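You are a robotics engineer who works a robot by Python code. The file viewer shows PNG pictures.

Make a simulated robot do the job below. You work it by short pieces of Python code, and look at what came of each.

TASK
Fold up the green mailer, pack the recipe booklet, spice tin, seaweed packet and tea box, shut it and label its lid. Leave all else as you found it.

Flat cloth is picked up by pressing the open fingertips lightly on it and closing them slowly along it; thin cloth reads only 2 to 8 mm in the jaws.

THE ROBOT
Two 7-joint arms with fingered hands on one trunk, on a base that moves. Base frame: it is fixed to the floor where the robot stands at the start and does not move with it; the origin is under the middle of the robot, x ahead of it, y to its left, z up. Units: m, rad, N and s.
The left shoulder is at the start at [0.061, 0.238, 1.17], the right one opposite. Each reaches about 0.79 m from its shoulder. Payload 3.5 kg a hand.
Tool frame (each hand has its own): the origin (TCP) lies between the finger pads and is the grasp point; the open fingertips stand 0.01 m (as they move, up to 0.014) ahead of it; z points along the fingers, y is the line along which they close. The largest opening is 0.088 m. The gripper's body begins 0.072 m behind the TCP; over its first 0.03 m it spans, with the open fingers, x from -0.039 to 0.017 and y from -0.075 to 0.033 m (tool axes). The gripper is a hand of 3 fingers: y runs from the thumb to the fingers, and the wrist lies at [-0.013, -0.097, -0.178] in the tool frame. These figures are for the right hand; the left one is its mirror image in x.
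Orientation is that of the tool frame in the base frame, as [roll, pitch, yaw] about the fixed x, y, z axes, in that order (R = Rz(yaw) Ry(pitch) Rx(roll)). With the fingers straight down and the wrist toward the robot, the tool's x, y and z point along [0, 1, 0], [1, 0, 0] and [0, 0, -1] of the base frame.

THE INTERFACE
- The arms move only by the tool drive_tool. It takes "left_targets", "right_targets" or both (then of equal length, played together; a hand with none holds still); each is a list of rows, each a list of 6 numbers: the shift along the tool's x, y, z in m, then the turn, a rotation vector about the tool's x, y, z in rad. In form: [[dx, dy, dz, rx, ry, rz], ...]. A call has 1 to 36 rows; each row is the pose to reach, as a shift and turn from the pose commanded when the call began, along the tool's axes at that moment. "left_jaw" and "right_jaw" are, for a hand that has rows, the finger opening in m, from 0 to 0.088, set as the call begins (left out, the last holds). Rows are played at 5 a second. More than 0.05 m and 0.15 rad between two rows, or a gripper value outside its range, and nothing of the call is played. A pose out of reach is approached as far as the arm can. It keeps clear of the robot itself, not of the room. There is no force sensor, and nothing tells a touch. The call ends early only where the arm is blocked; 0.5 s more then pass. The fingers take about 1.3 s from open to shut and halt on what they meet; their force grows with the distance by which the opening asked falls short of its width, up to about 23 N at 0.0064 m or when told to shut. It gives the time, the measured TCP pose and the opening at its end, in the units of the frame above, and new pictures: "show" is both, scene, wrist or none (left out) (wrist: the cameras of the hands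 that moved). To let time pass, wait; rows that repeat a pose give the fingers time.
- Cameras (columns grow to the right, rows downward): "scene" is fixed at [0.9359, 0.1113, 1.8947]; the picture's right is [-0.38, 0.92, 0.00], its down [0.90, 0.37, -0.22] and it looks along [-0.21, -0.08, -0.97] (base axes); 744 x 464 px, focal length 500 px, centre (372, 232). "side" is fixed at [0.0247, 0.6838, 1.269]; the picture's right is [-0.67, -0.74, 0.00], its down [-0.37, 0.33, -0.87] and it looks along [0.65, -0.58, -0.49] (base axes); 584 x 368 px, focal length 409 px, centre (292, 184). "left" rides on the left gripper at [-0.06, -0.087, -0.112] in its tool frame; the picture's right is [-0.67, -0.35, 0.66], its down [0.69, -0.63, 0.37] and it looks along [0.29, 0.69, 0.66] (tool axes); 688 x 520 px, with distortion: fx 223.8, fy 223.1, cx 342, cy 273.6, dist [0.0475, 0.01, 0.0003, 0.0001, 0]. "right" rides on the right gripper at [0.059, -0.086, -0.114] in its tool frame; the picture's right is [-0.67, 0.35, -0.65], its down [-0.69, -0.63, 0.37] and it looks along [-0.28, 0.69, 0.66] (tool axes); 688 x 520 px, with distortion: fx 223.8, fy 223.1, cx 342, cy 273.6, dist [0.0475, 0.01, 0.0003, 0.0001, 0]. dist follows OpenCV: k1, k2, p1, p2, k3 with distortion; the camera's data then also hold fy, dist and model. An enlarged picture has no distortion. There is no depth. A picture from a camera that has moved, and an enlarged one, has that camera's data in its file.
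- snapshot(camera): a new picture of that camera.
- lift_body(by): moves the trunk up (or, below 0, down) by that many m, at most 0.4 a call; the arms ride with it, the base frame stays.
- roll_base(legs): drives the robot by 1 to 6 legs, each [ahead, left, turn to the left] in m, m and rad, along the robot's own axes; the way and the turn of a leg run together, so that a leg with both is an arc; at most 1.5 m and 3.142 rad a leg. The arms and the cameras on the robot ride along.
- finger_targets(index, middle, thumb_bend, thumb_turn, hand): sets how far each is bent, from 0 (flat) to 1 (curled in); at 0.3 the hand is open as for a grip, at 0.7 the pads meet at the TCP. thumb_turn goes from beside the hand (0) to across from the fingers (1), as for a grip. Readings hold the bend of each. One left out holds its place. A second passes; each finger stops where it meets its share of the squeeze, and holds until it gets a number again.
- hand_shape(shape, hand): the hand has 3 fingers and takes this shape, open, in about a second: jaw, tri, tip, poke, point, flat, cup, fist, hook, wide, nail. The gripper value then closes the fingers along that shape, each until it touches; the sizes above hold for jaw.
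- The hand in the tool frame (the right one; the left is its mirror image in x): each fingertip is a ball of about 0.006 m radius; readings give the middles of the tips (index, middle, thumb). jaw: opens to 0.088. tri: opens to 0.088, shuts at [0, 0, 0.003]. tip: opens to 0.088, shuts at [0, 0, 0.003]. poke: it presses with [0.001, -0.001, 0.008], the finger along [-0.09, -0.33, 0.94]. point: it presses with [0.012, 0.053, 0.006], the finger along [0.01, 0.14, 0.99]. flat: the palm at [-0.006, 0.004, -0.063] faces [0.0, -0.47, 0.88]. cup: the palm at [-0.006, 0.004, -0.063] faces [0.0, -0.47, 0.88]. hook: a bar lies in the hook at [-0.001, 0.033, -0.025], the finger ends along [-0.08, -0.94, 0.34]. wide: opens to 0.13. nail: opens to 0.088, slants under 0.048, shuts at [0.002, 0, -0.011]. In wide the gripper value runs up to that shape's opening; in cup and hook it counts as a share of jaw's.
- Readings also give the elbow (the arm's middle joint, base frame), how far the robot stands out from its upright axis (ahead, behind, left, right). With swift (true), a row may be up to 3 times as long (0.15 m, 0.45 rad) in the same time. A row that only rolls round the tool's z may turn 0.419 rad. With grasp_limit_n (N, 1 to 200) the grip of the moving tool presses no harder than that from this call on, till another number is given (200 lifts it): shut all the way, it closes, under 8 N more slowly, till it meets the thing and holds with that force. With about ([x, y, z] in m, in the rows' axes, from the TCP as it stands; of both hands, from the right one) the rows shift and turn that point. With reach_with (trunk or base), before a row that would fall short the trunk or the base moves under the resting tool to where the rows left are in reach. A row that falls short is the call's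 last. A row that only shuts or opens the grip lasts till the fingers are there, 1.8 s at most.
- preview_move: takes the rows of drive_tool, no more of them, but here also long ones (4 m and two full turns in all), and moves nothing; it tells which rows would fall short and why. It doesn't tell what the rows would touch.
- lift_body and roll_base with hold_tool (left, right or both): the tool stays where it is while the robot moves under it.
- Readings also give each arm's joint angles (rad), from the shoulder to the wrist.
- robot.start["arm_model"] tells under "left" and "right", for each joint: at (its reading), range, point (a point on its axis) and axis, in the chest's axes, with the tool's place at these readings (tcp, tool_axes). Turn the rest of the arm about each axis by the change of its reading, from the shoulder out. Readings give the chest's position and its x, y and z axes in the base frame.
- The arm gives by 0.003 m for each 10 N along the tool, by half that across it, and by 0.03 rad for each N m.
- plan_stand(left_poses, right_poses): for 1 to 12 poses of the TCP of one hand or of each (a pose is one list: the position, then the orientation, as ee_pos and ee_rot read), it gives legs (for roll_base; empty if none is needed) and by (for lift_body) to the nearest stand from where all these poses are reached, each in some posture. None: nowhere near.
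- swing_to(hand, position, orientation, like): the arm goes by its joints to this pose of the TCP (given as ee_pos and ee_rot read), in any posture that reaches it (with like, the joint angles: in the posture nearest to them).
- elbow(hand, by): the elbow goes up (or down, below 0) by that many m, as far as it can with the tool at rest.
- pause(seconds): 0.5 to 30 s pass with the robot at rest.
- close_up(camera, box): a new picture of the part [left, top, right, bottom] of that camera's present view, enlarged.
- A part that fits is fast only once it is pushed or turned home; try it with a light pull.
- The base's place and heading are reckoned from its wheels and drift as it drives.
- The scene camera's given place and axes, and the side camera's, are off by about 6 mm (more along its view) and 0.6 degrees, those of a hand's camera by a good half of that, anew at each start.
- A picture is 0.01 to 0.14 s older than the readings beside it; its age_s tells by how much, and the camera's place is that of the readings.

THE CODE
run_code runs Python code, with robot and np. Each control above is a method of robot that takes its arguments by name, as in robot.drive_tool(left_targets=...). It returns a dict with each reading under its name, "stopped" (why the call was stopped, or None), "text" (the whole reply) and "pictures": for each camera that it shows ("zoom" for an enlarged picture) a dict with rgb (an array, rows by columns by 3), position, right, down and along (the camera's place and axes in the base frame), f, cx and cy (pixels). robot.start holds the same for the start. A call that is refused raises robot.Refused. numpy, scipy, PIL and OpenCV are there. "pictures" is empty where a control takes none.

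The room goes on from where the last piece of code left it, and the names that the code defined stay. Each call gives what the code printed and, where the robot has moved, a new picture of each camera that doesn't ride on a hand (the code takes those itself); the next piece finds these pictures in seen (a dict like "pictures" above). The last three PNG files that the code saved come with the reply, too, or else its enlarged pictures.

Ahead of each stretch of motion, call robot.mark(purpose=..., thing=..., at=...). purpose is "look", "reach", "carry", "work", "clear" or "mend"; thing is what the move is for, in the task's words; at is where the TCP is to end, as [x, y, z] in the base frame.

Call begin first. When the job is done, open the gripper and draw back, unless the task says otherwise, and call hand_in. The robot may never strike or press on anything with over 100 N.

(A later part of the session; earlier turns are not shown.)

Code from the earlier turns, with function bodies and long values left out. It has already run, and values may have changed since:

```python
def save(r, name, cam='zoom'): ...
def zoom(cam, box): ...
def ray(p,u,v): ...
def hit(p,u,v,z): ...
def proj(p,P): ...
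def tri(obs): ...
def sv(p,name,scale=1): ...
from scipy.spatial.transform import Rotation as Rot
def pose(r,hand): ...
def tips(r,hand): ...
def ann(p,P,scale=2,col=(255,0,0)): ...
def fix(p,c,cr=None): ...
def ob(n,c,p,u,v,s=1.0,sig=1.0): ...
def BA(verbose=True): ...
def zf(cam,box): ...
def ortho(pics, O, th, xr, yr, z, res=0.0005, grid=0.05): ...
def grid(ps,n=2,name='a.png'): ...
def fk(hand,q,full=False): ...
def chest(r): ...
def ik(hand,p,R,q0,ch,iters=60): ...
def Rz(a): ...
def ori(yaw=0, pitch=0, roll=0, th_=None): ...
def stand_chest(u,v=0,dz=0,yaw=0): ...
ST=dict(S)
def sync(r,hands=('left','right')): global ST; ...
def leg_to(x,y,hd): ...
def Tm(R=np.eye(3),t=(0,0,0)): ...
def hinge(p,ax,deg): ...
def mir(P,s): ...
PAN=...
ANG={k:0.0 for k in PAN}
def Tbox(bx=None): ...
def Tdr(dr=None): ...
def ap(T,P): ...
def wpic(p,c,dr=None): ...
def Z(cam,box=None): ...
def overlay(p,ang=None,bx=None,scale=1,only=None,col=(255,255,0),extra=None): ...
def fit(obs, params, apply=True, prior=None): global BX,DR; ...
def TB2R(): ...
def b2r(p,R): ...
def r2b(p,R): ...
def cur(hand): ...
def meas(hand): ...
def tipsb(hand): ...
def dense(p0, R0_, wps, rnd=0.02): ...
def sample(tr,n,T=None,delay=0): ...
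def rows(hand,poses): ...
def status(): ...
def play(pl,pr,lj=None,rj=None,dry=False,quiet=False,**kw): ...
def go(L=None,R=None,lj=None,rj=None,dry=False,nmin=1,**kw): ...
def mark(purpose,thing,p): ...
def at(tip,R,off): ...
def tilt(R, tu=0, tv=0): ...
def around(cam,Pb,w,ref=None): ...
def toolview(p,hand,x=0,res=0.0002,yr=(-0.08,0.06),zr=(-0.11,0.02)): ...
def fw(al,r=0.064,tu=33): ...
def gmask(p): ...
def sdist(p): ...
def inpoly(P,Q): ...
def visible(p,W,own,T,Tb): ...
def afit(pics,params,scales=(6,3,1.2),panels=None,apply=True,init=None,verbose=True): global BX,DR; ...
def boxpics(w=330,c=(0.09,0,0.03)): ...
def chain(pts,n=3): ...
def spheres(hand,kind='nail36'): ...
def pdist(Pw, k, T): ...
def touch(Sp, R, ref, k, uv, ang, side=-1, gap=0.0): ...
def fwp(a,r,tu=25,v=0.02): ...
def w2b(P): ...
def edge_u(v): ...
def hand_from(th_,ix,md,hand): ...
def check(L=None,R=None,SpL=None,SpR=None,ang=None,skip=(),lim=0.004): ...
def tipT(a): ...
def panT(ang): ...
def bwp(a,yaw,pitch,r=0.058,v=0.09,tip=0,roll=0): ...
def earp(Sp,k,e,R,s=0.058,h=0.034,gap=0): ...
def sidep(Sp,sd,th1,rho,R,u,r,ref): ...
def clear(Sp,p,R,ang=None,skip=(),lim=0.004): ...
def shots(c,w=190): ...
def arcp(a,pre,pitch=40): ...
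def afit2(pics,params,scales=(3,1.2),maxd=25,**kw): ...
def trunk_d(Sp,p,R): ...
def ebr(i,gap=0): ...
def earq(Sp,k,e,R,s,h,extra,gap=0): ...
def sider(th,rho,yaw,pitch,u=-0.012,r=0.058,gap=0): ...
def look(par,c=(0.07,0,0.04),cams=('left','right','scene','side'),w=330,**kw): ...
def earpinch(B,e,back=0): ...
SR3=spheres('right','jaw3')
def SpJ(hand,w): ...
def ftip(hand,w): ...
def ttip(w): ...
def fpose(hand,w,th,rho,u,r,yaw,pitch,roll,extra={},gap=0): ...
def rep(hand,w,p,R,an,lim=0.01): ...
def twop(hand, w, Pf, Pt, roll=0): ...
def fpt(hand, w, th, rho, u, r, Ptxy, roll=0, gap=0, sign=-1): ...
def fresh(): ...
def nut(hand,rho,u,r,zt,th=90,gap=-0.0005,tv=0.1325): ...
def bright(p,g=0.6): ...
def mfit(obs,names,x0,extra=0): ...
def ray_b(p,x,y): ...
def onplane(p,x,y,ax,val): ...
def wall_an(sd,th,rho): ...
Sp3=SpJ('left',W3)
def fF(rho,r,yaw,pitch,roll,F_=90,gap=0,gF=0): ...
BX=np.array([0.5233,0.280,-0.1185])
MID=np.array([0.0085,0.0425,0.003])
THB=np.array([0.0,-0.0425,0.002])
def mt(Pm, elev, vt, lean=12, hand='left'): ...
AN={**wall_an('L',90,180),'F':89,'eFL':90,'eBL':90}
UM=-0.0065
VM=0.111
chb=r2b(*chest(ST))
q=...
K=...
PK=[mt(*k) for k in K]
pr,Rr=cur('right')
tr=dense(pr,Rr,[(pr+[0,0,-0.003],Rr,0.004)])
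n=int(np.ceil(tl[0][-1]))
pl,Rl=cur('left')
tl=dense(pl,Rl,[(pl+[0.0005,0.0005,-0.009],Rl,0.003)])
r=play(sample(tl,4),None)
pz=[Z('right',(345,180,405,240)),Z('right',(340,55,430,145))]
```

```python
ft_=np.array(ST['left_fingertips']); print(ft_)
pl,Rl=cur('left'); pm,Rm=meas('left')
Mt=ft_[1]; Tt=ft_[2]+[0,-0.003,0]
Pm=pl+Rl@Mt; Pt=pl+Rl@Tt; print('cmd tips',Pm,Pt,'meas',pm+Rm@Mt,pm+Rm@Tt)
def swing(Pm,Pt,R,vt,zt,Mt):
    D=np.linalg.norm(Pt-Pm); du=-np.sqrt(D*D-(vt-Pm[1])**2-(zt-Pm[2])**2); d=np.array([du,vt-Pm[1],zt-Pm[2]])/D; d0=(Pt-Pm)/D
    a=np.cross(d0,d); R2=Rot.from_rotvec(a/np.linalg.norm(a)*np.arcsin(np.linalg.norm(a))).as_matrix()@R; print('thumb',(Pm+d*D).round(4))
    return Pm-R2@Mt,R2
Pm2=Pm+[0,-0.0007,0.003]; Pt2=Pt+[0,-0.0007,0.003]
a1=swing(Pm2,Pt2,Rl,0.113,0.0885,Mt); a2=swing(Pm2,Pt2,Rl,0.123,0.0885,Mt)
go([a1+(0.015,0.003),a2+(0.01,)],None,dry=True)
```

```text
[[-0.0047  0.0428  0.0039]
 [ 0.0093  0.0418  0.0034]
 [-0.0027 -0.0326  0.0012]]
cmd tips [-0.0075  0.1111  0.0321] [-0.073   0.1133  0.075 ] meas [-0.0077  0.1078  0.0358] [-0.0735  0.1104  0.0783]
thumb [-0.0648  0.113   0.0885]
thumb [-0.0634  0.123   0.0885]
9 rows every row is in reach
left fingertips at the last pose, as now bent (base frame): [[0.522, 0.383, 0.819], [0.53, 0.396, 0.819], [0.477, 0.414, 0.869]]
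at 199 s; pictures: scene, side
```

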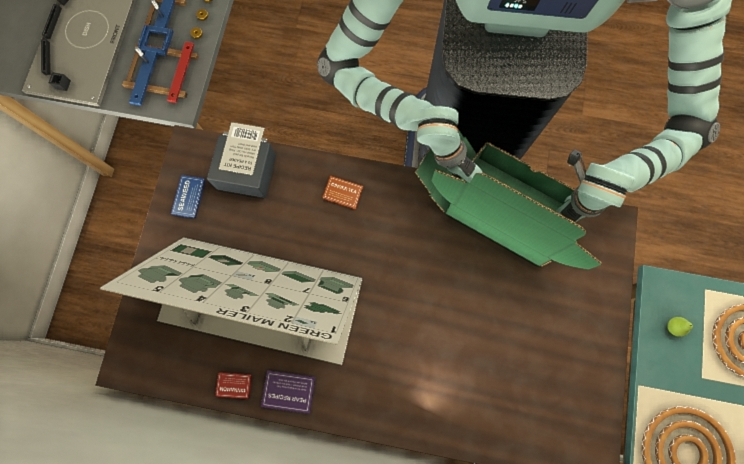

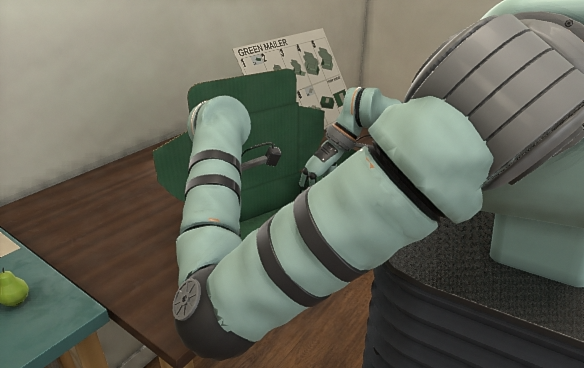

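```python
mark('mend','mailer left inner wall',a2[0])
go([a1+(0.02,0.003),a2+(0.015,)],None)
ps=look(['BX','F','B','oL','oR'])
print(tipsb('left'))
pz=[Z('right',(345,180,405,240)),Z('left',(340,330,460,440))]
grid([bright(p,0.45) for p in pz],2,'b.png')
```

```text
6 rows; clock 200.9
left tcp [-0.0379  0.1127  0.0665] err mm [-0.6 -1.4  0.8] rad [-0.01   0.    -0.003] open 0.0684 bend [0.37, 0.35, 0.4, 1.0] 
    tips [[-0.0129, 0.0954, 0.0358], [-0.0065, 0.1081, 0.0345], [-0.0659, 0.1314, 0.0917]] 
    q [0.838, 0.572, -0.691, 1.709, 1.934, -2.44, 1.08] elb [-0.243  0.233  0.204]
right tcp [ 0.0261 -0.1177  0.0415] err mm [-1.1  1.9  8.1] rad [ 0.001 -0.006  0.003] open 0.0002 bend [0.71, 0.71, 0.68, 1.0] 
    tips [[0.0217, -0.1174, 0.0378], [0.0377, -0.1151, 0.0405], [0.0274, -0.1257, 0.0398]] 
    q [0.368, 0.586, -0.634, 2.199, 1.054, -1.517, 0.202] elb [-0.05  -0.485  0.139]
BX [ 0.5289  0.2826 -0.158 ] {'F': 84.5, 'B': 89.8, 'oL': 91.8, 'oR': 52.3} unfit []
[[-0.0158  0.0932  0.0358]
 [-0.0095  0.1059  0.0345]
 [-0.0693  0.1284  0.0917]]
at 201 s; pictures: scene, side, a.png, b.png
```

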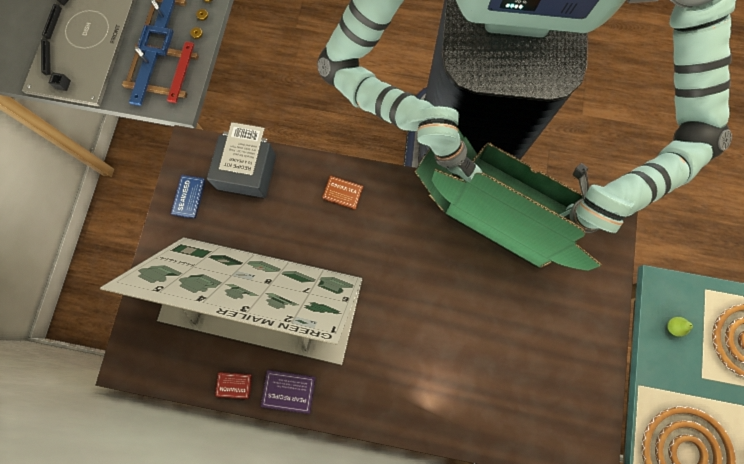

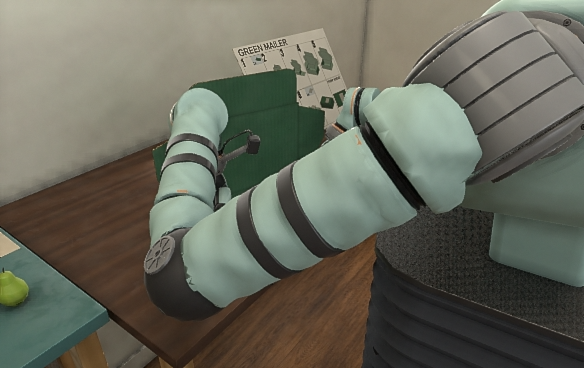

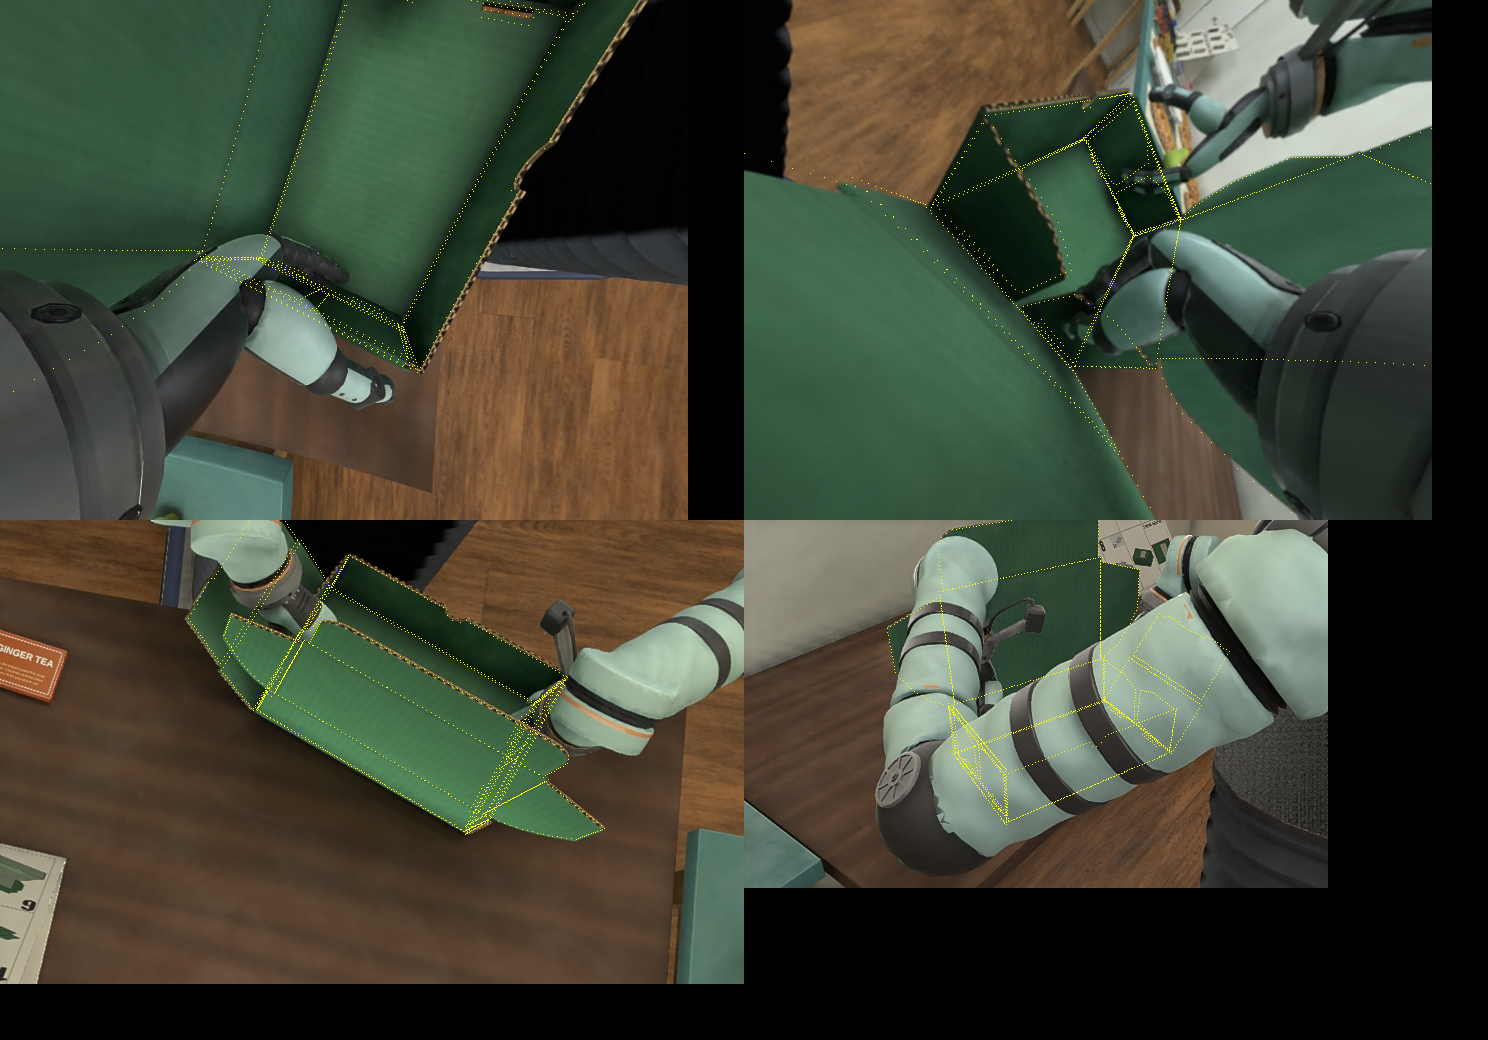

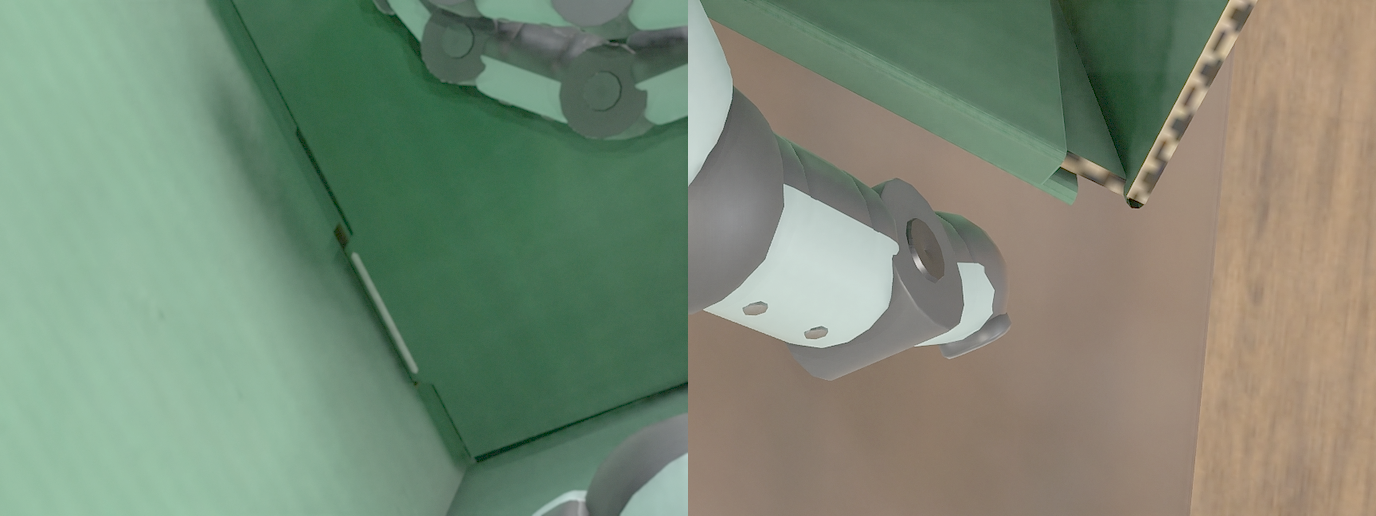

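```python
BX=BX+np.r_[Rz(BX[2])[:2,:2]@[0,-0.0013],0]
ANG.update({'sL':62,'iL':118,'oL':90,'F':84.5})
ft_=np.array(ST['left_fingertips']); print(ft_); pl,Rl=cur('left'); print('cmd tips',pl+ft_@Rl.T)
def tipsat(R,u,v,z,ft_):
    W=ft_[:2]@R.T; c=W.mean(0); return np.array([u-c[0],v-W[:,1].max(),z-c[2]]),R
Wp=[tipsat(ori(-52,-38,3),-0.012,0.109,0.035,ft_),tipsat(ori(-88,-25,0),-0.012,0.109,0.035,ft_)]
Sp70=SpJ('left',0.070)
for p,R in Wp: print(p.round(4),(p+ft_@R.T).round(4).tolist(),clear(Sp70,p,R,lim=0.006))
PIN=(np.array([-0.012,0.1205,0.026]),ori(-90,0))
print(clear(SpJ('left',0.0115),*PIN,lim=0.008))
check([w+(0.035,) for w in Wp],None,Sp70,SR3,skip=('iL','eFL','eBL'),lim=0.004)
go([w+(0.035,) for w in Wp]+[PIN+(0.012,)],None,dry=True)
```

```text
[[-0.0047  0.0428  0.0039]
 [ 0.0095  0.044   0.0033]
 [ 0.0052 -0.0416  0.0024]]
cmd tips [[-0.0152  0.0963  0.0349]
 [-0.0089  0.109   0.0337]
 [-0.0688  0.1308  0.0911]]
[-0.0338  0.129   0.0645] [[-0.0181, 0.1017, 0.0348], [-0.0059, 0.109, 0.0352], [-0.0506, 0.1592, 0.0884]] {'eFL': (2.8, 29), 'oL': (5.8, 29), 'iL': (0.1, 29)}
[-0.0157  0.1463  0.0566] [[-0.0191, 0.109, 0.035], [-0.0049, 0.1082, 0.035], [-0.0119, 0.1852, 0.072]] {'eFL': (2.6, 19), 'oL': (5.5, 29), 'iL': (-0.2, 29)}
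{'eFL': (4.6, 19), 'eBL': (7.1, 29), 'oL': (2.4, 9), 'iL': (1.9, 19)}
rows 13 hand-hand min 0.153
25 rows every row is in reach
left fingertips at the last pose, as now bent (base frame): [[0.519, 0.365, 0.806], [0.533, 0.36, 0.807], [0.541, 0.446, 0.808]]
at 201 s; pictures: scene, side
```

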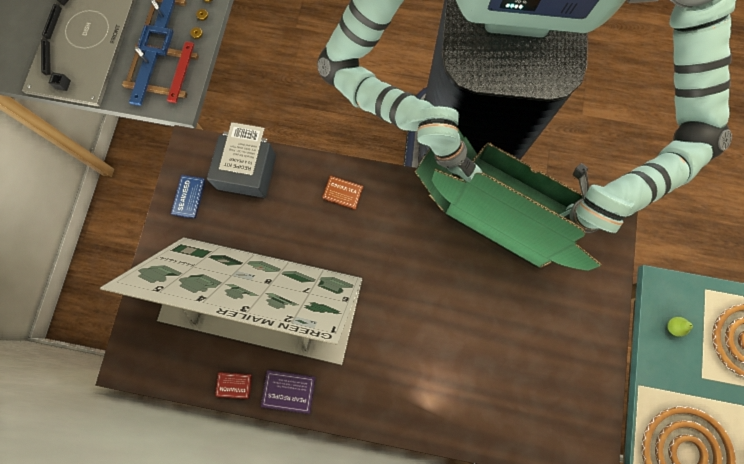

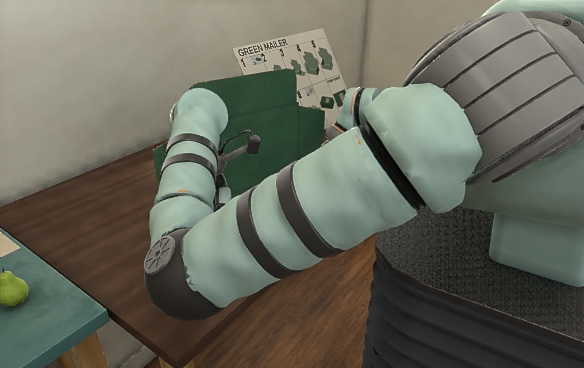

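```python
mark('reach','mailer left wall',PIN[0])
go([w+(0.04,) for w in Wp],None,grasp_limit_n=6)
r=robot.finger_targets(index=0.68,middle=0.68,hand='left'); sync(r,()); status()
pl,Rl=cur('left'); mid=(pl*0.45+PIN[0]*0.55,ori(-89,-12))
go([mid+(0.008,)],None)
ps=look(['BX','F','B','oL','oR'])
```

```text
12 rows; clock 203.7
left tcp [-0.0167  0.1458  0.0573] err mm [-1.  -0.5  0.7] rad [-0.005 -0.004  0.002] open 0.0694 bend [0.36, 0.35, 0.4, 1.0] 
    tips [[-0.021, 0.1076, 0.0363], [-0.0024, 0.1075, 0.0361], [-0.013, 0.1848, 0.0726]] 
    q [0.693, 0.492, -0.436, 1.714, 1.871, -2.421, -0.271] elb [-0.274  0.212  0.173]
right tcp [ 0.0263 -0.1183  0.0405] err mm [-1.1  1.6  7.1] rad [ 0.001 -0.006  0.003] open 0.0002 bend [0.71, 0.71, 0.68, 1.0] 
    tips [[0.0212, -0.1167, 0.0371], [0.0378, -0.1155, 0.0395], [0.0277, -0.1262, 0.0388]] 
    q [0.37, 0.586, -0.634, 2.201, 1.054, -1.518, 0.204] elb [-0.044 -0.489  0.135]
left tcp [-0.0165  0.1453  0.0572] err mm [-0.8 -1.   0.6] rad [-0.003 -0.004  0.002] open 0.0681 bend [0.37, 0.37, 0.4, 1.0] 
    tips [[-0.0202, 0.1094, 0.036], [-0.0044, 0.1087, 0.0372], [-0.0128, 0.1842, 0.0726]] 
    q [0.693, 0.49, -0.438, 1.716, 1.869, -2.419, -0.269] elb [-0.275  0.212  0.171]
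right tcp [ 0.0263 -0.1183  0.0405] err mm [-1.1  1.6  7.1] rad [ 0.001 -0.006  0.003] open 0.0002 bend [0.71, 0.71, 0.68, 1.0] 
    tips [[0.0212, -0.1167, 0.0371], [0.0378, -0.1155, 0.0395], [0.0277, -0.1262, 0.0388]] 
    q [0.37, 0.586, -0.634, 2.201, 1.054, -1.518, 0.204] elb [-0.044 -0.489  0.135]
10 rows; clock 207.0
left tcp [-0.0146  0.1332  0.0426] err mm [-0.9  1.1  2.9] rad [-0.002  0.002 -0.003] open 0.0576 bend [0.46, 0.47, 0.4, 1.0] 
    tips [[-0.0202, 0.1033, 0.0329], [-0.0081, 0.1032, 0.0343], [-0.0106, 0.1738, 0.0487]] 
    q [0.642, 0.424, -0.316, 1.607, 1.937, -2.37, -0.44] elb [-0.28   0.194  0.154]
right tcp [ 0.0262 -0.1183  0.0404] err mm [-1.2  1.6  7. ] rad [-0.    -0.006  0.003] open 0.0002 bend [0.71, 0.71, 0.68, 1.0] 
    tips [[0.0211, -0.1167, 0.037], [0.0377, -0.1155, 0.0394], [0.0276, -0.1262, 0.0387]] 
    q [0.368, 0.586, -0.634, 2.199, 1.054, -1.517, 0.202] elb [-0.047 -0.485  0.138]
BX [ 0.5346  0.2827 -0.176 ] {'F': 83.4, 'B': 90.4, 'oL': 92.8, 'oR': 51.3} unfit []
at 207 s; pictures: scene, side, a.png
```

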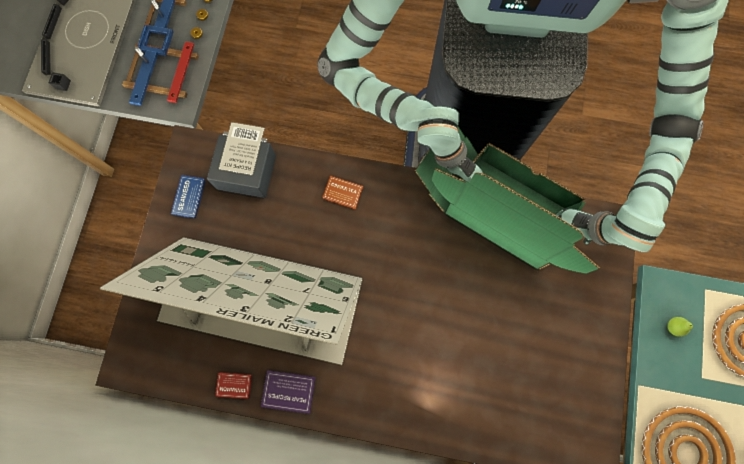

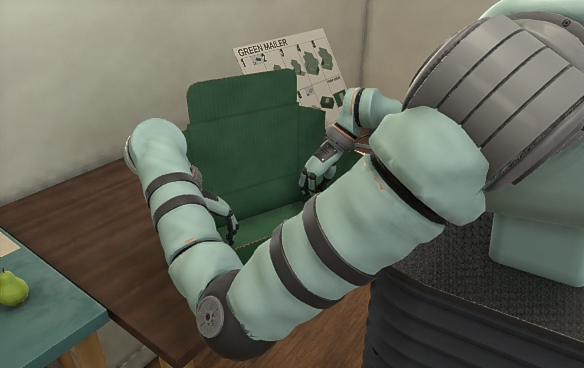

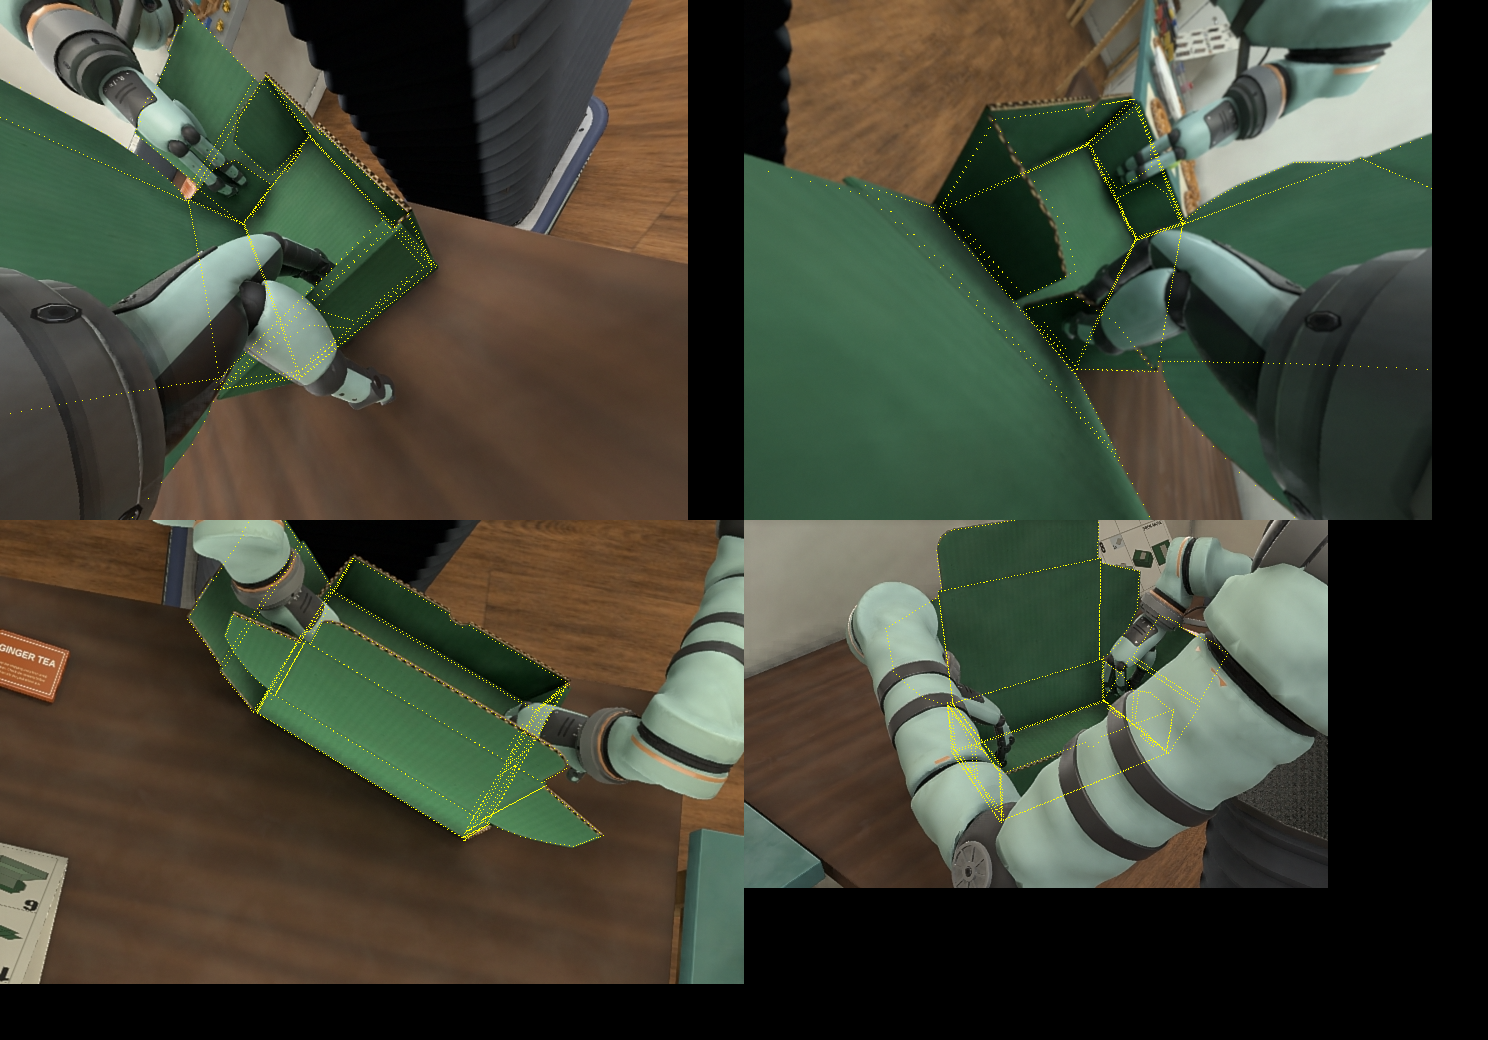

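```python
PIN=(np.array([-0.014,0.1195,0.026]),ori(-90,0))
go([PIN+(0.012,)],None,grasp_limit_n=10)
r=robot.finger_targets(index=0.72,middle=0.72,thumb_bend=0.72,hand='left'); sync(r,()); status()
ps=look(['BX','F','B','oL','oR'])
pz=[Z('right',(345,185,405,245)),Z('right',(340,65,430,155))]
grid([bright(p,0.45) for p in pz],2,'b.png')
```

```text
6 rows; clock 209.0
left tcp [-0.0144  0.1176  0.0264] err mm [-0.4 -1.9  0.4] rad [-0.004 -0.002 -0.001] open 0.0479 bend [0.56, 0.58, 0.41, 1.0] 
    tips [[-0.0217, 0.0962, 0.0223], [-0.0108, 0.0969, 0.025], [-0.0098, 0.1586, 0.0239]] 
    q [0.641, 0.377, -0.243, 1.45, 2.035, -2.332, -0.606] elb [-0.284  0.181  0.152]
right tcp [ 0.0227 -0.1203  0.0403] err mm [-1.2  1.5  6.9] rad [-0.    -0.006  0.003] open 0.0002 bend [0.71, 0.71, 0.68, 1.0] 
    tips [[0.0176, -0.1188, 0.0369], [0.0342, -0.1173, 0.0393], [0.0243, -0.1282, 0.0386]] 
    q [0.368, 0.586, -0.634, 2.199, 1.054, -1.517, 0.202] elb [-0.044 -0.488  0.138]
left tcp [-0.0144  0.1179  0.0265] err mm [-0.4 -1.6  0.5] rad [-0.004 -0.004 -0.001] open 0.0112 bend [0.59, 0.6, 0.67, 1.0] 
    tips [[-0.0216, 0.102, 0.0225], [-0.0035, 0.1014, 0.0215], [-0.0163, 0.1269, 0.0231]] 
    q [0.641, 0.377, -0.243, 1.45, 2.033, -2.332, -0.606] elb [-0.284  0.181  0.152]
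right tcp [ 0.0227 -0.1202  0.0403] err mm [-1.2  1.6  6.9] rad [-0.    -0.006  0.003] open 0.0002 bend [0.71, 0.71, 0.68, 1.0] 
    tips [[0.0176, -0.1187, 0.0369], [0.0342, -0.1172, 0.0393], [0.0243, -0.1281, 0.0386]] 
    q [0.368, 0.586, -0.634, 2.199, 1.054, -1.517, 0.202] elb [-0.044 -0.488  0.138]
BX [ 0.5323  0.2836 -0.181 ] {'F': 84.5, 'B': 89.8, 'oL': 92.2, 'oR': 51.7} unfit []
at 210 s; pictures: scene, side, a.png, b.png
```

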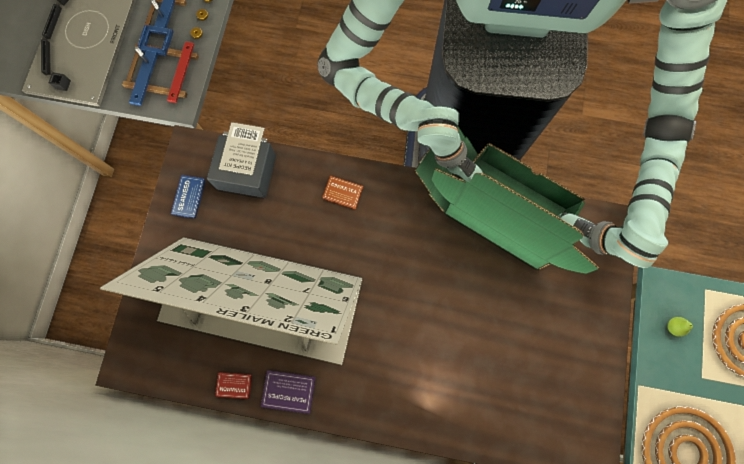

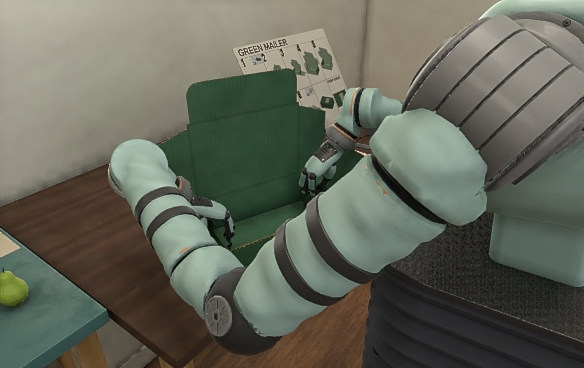

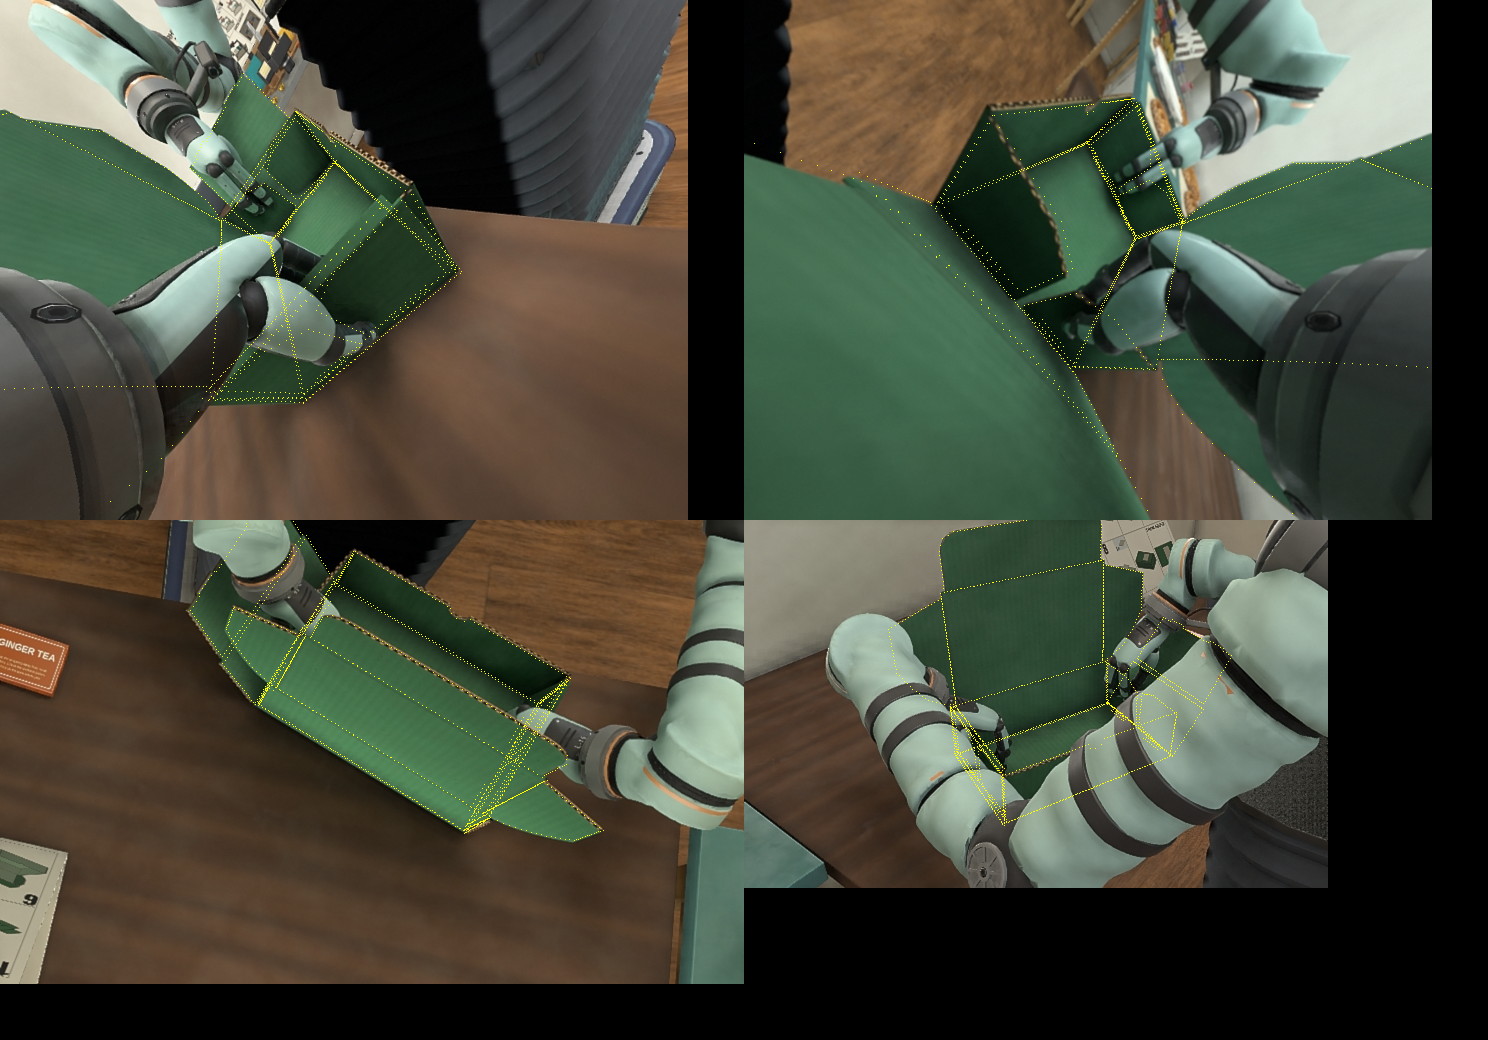

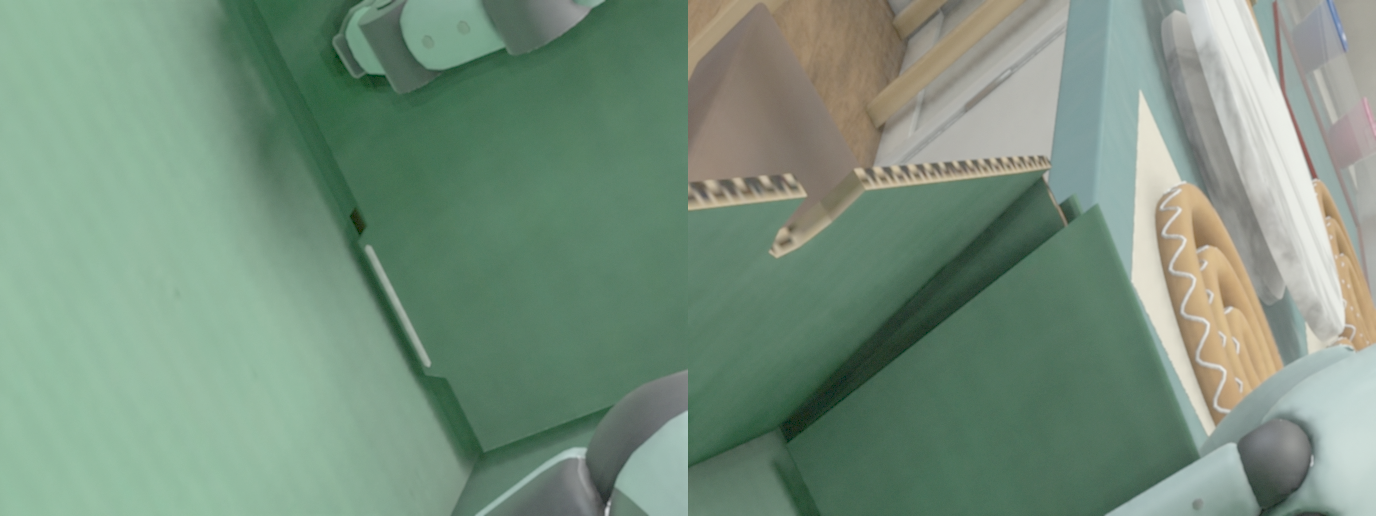

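```python
pl,Rl=cur('left'); pm,_=meas('left')
mark('work','mailer left inner wall',np.array([pl[0],pm[1],0.012]))
r=go([(np.array([pl[0],pl[1]-0.002,0.006]),Rl,0.005)],None,grasp_limit_n=15)
print([l for l in r['text'].split('\n') if not l.startswith(('left_','right_'))])
pz=[Z('right',(345,185,405,245)),Z('right',(340,65,430,155)),Z('right',(370,130,470,230)),Z('left',(230,180,450,380))]
grid([bright(p,0.45) for p in pz],2,'b.png')
```

```text
5 rows; clock 211.7
left tcp [-0.0131  0.1201  0.0104] err mm [-1.   3.2  4.4] rad [ 0.001 -0.003  0.001] open 0.0073 bend [0.6, 0.62, 0.72, 1.0] 
    tips [[-0.0199, 0.1059, 0.006], [-0.0019, 0.1064, 0.0068], [-0.0122, 0.1259, 0.0072]] 
    q [0.623, 0.333, -0.206, 1.408, 1.967, -2.335, -0.663] elb [-0.281  0.165  0.144]
right tcp [ 0.0258 -0.1207  0.0402] err mm [-1.3  1.5  6.8] rad [-0.003 -0.007  0.002] open 0.0002 bend [0.71, 0.71, 0.68, 1.0] 
    tips [[0.022, -0.1204, 0.0369], [0.0366, -0.1191, 0.0398], [0.0274, -0.1286, 0.0386]] 
    q [0.367, 0.586, -0.632, 2.196, 1.054, -1.515, 0.199] elb [-0.039 -0.489  0.138]
['clock: 211.7', "left joints allow a turn about the tool's z of: [3.142, -1.92]", 'trunk travel left (down, up): [-0.245, 0.21]', 'robot x, y, heading: [0.1511, 0.1332, 0.298]', 'stands out: [0.558, 0.264, 0.38, 0.457]', 'chest position: [0.1553, 0.1358, 1.1694]', 'chest axes: [[0.9494, 0.2913, -0.1172], [-0.2934, 0.956, -0.0015], [0.1116, 0.0358, 0.9931]]']
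at 212 s; pictures: scene, side, b.png
```

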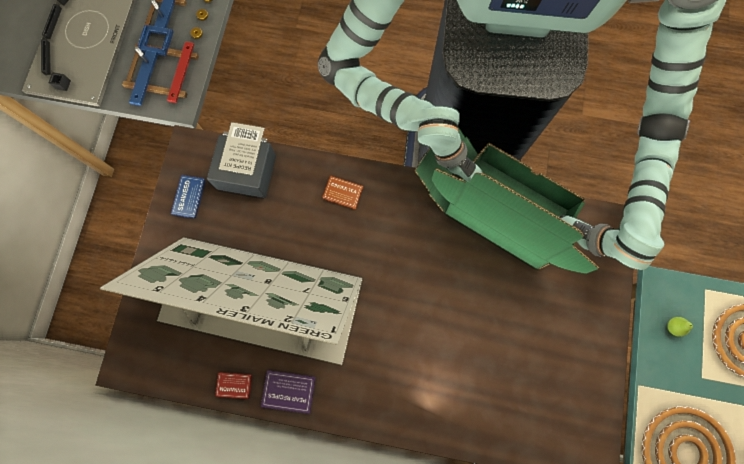

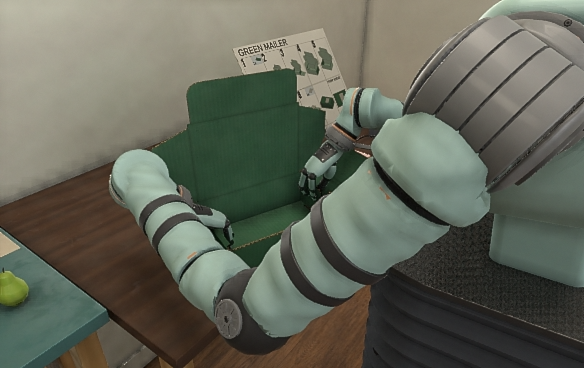

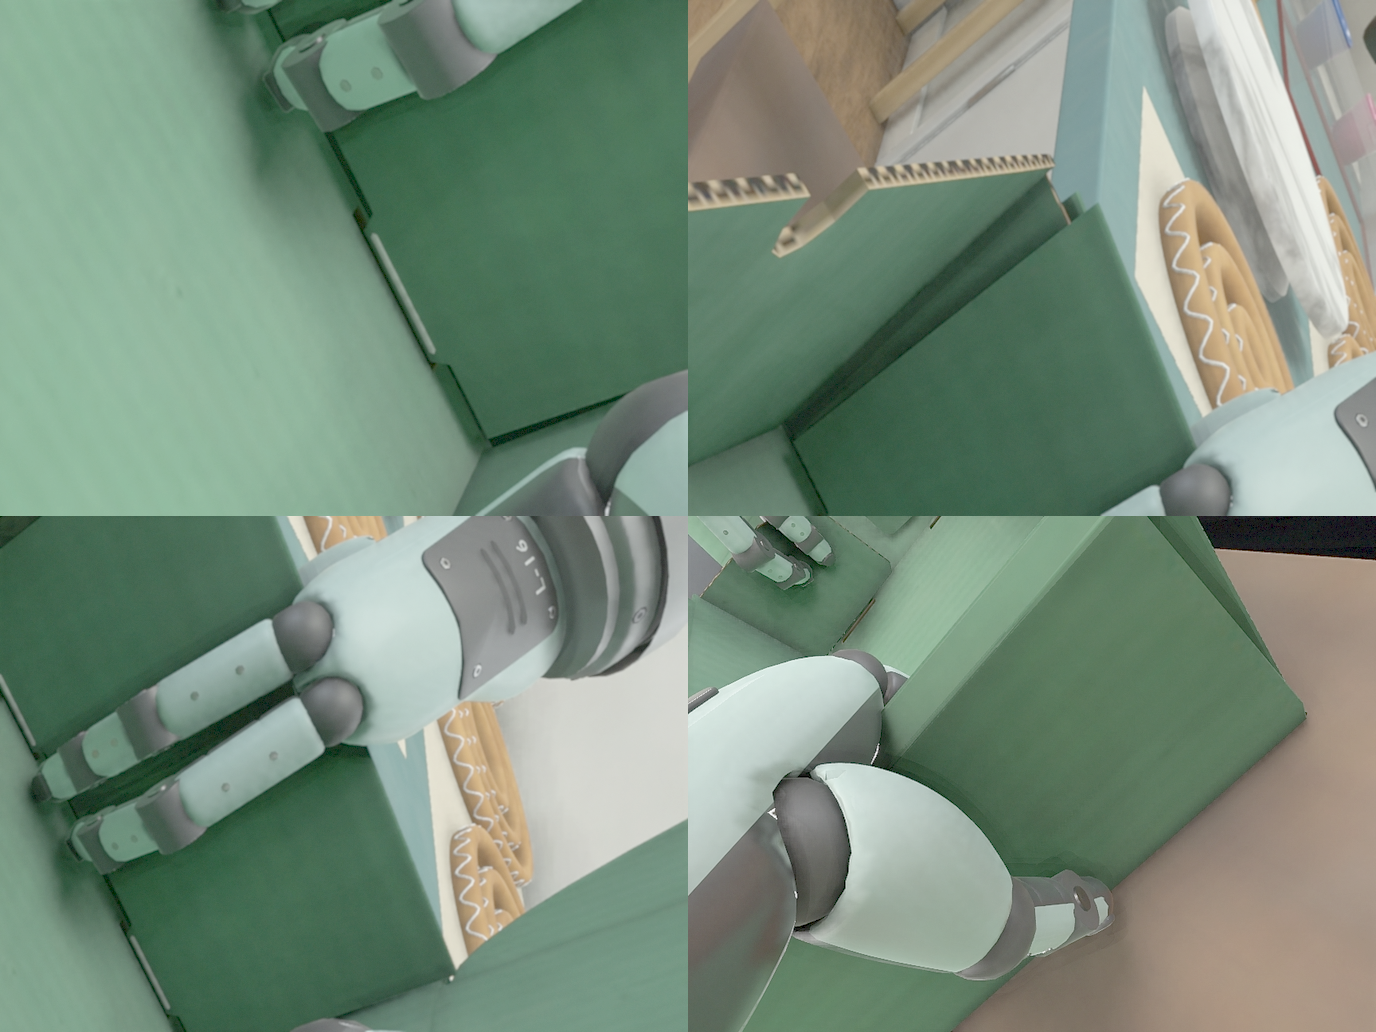

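```python
pl,Rl=cur('left'); pm,_=meas('left')
R2=tilt(Rl,20); p2=np.array([pl[0]+0.004,pl[1]+0.0015,0.0085])
print(clear(SpJ('left',0.0115),p2,R2,lim=0.006),trunk_d(SpJ('left',0.0115),p2,R2))
r=go([(p2,R2,0.02)],None)
print([l for l in r['text'].split('\n') if not l.startswith(('left_','right_'))])
pz=[Z('right',(345,185,405,245)),Z('right',(340,65,430,155)),Z('right',(370,100,470,200)),Z('left',(230,180,450,380))]
grid([bright(p,0.45) for p in pz],2,'b.png')
```

```text
{'base': (-1.9, 19), 'eFL': (1.8, 32), 'oL': (0.5, 32), 'sL': (-1.0, 30), 'iL': (-1.7, 30), 'table': (0.6, 19)} (0.247, 10)
7 rows; clock 213.6
left tcp [-0.009   0.1206  0.0125] err mm [-1.   2.2  4. ] rad [0.009 0.029 0.006] open 0.0078 bend [0.61, 0.62, 0.68, 1.0] 
    tips [[-0.014, 0.1064, 0.0061], [0.0028, 0.107, 0.0124], [-0.0105, 0.1276, 0.0104]] 
    q [0.449, 0.234, -0.031, 1.63, 1.752, -2.199, -0.974] elb [-0.317  0.131  0.114]
right tcp [ 0.0258 -0.1211  0.0401] err mm [-1.2  1.1  6.7] rad [-0.001 -0.006  0.003] open 0.0002 bend [0.71, 0.71, 0.68, 1.0] 
    tips [[0.0218, -0.1202, 0.0365], [0.0366, -0.1195, 0.0397], [0.0274, -0.129, 0.0384]] 
    q [0.368, 0.586, -0.634, 2.196, 1.054, -1.515, 0.201] elb [-0.039 -0.489  0.138]
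['clock: 213.6', "left joints allow a turn about the tool's z of: [4.363, -1.047]", 'trunk travel left (down, up): [-0.245, 0.21]', 'robot x, y, heading: [0.1511, 0.1331, 0.298]', 'stands out: [0.51, 0.264, 0.355, 0.458]', 'chest position: [0.1557, 0.1342, 1.169]', 'chest axes: [[0.9495, 0.2913, -0.117], [-0.2933, 0.956, -0.0003], [0.1118, 0.0346, 0.9931]]']
at 214 s; pictures: scene, side, b.png
```

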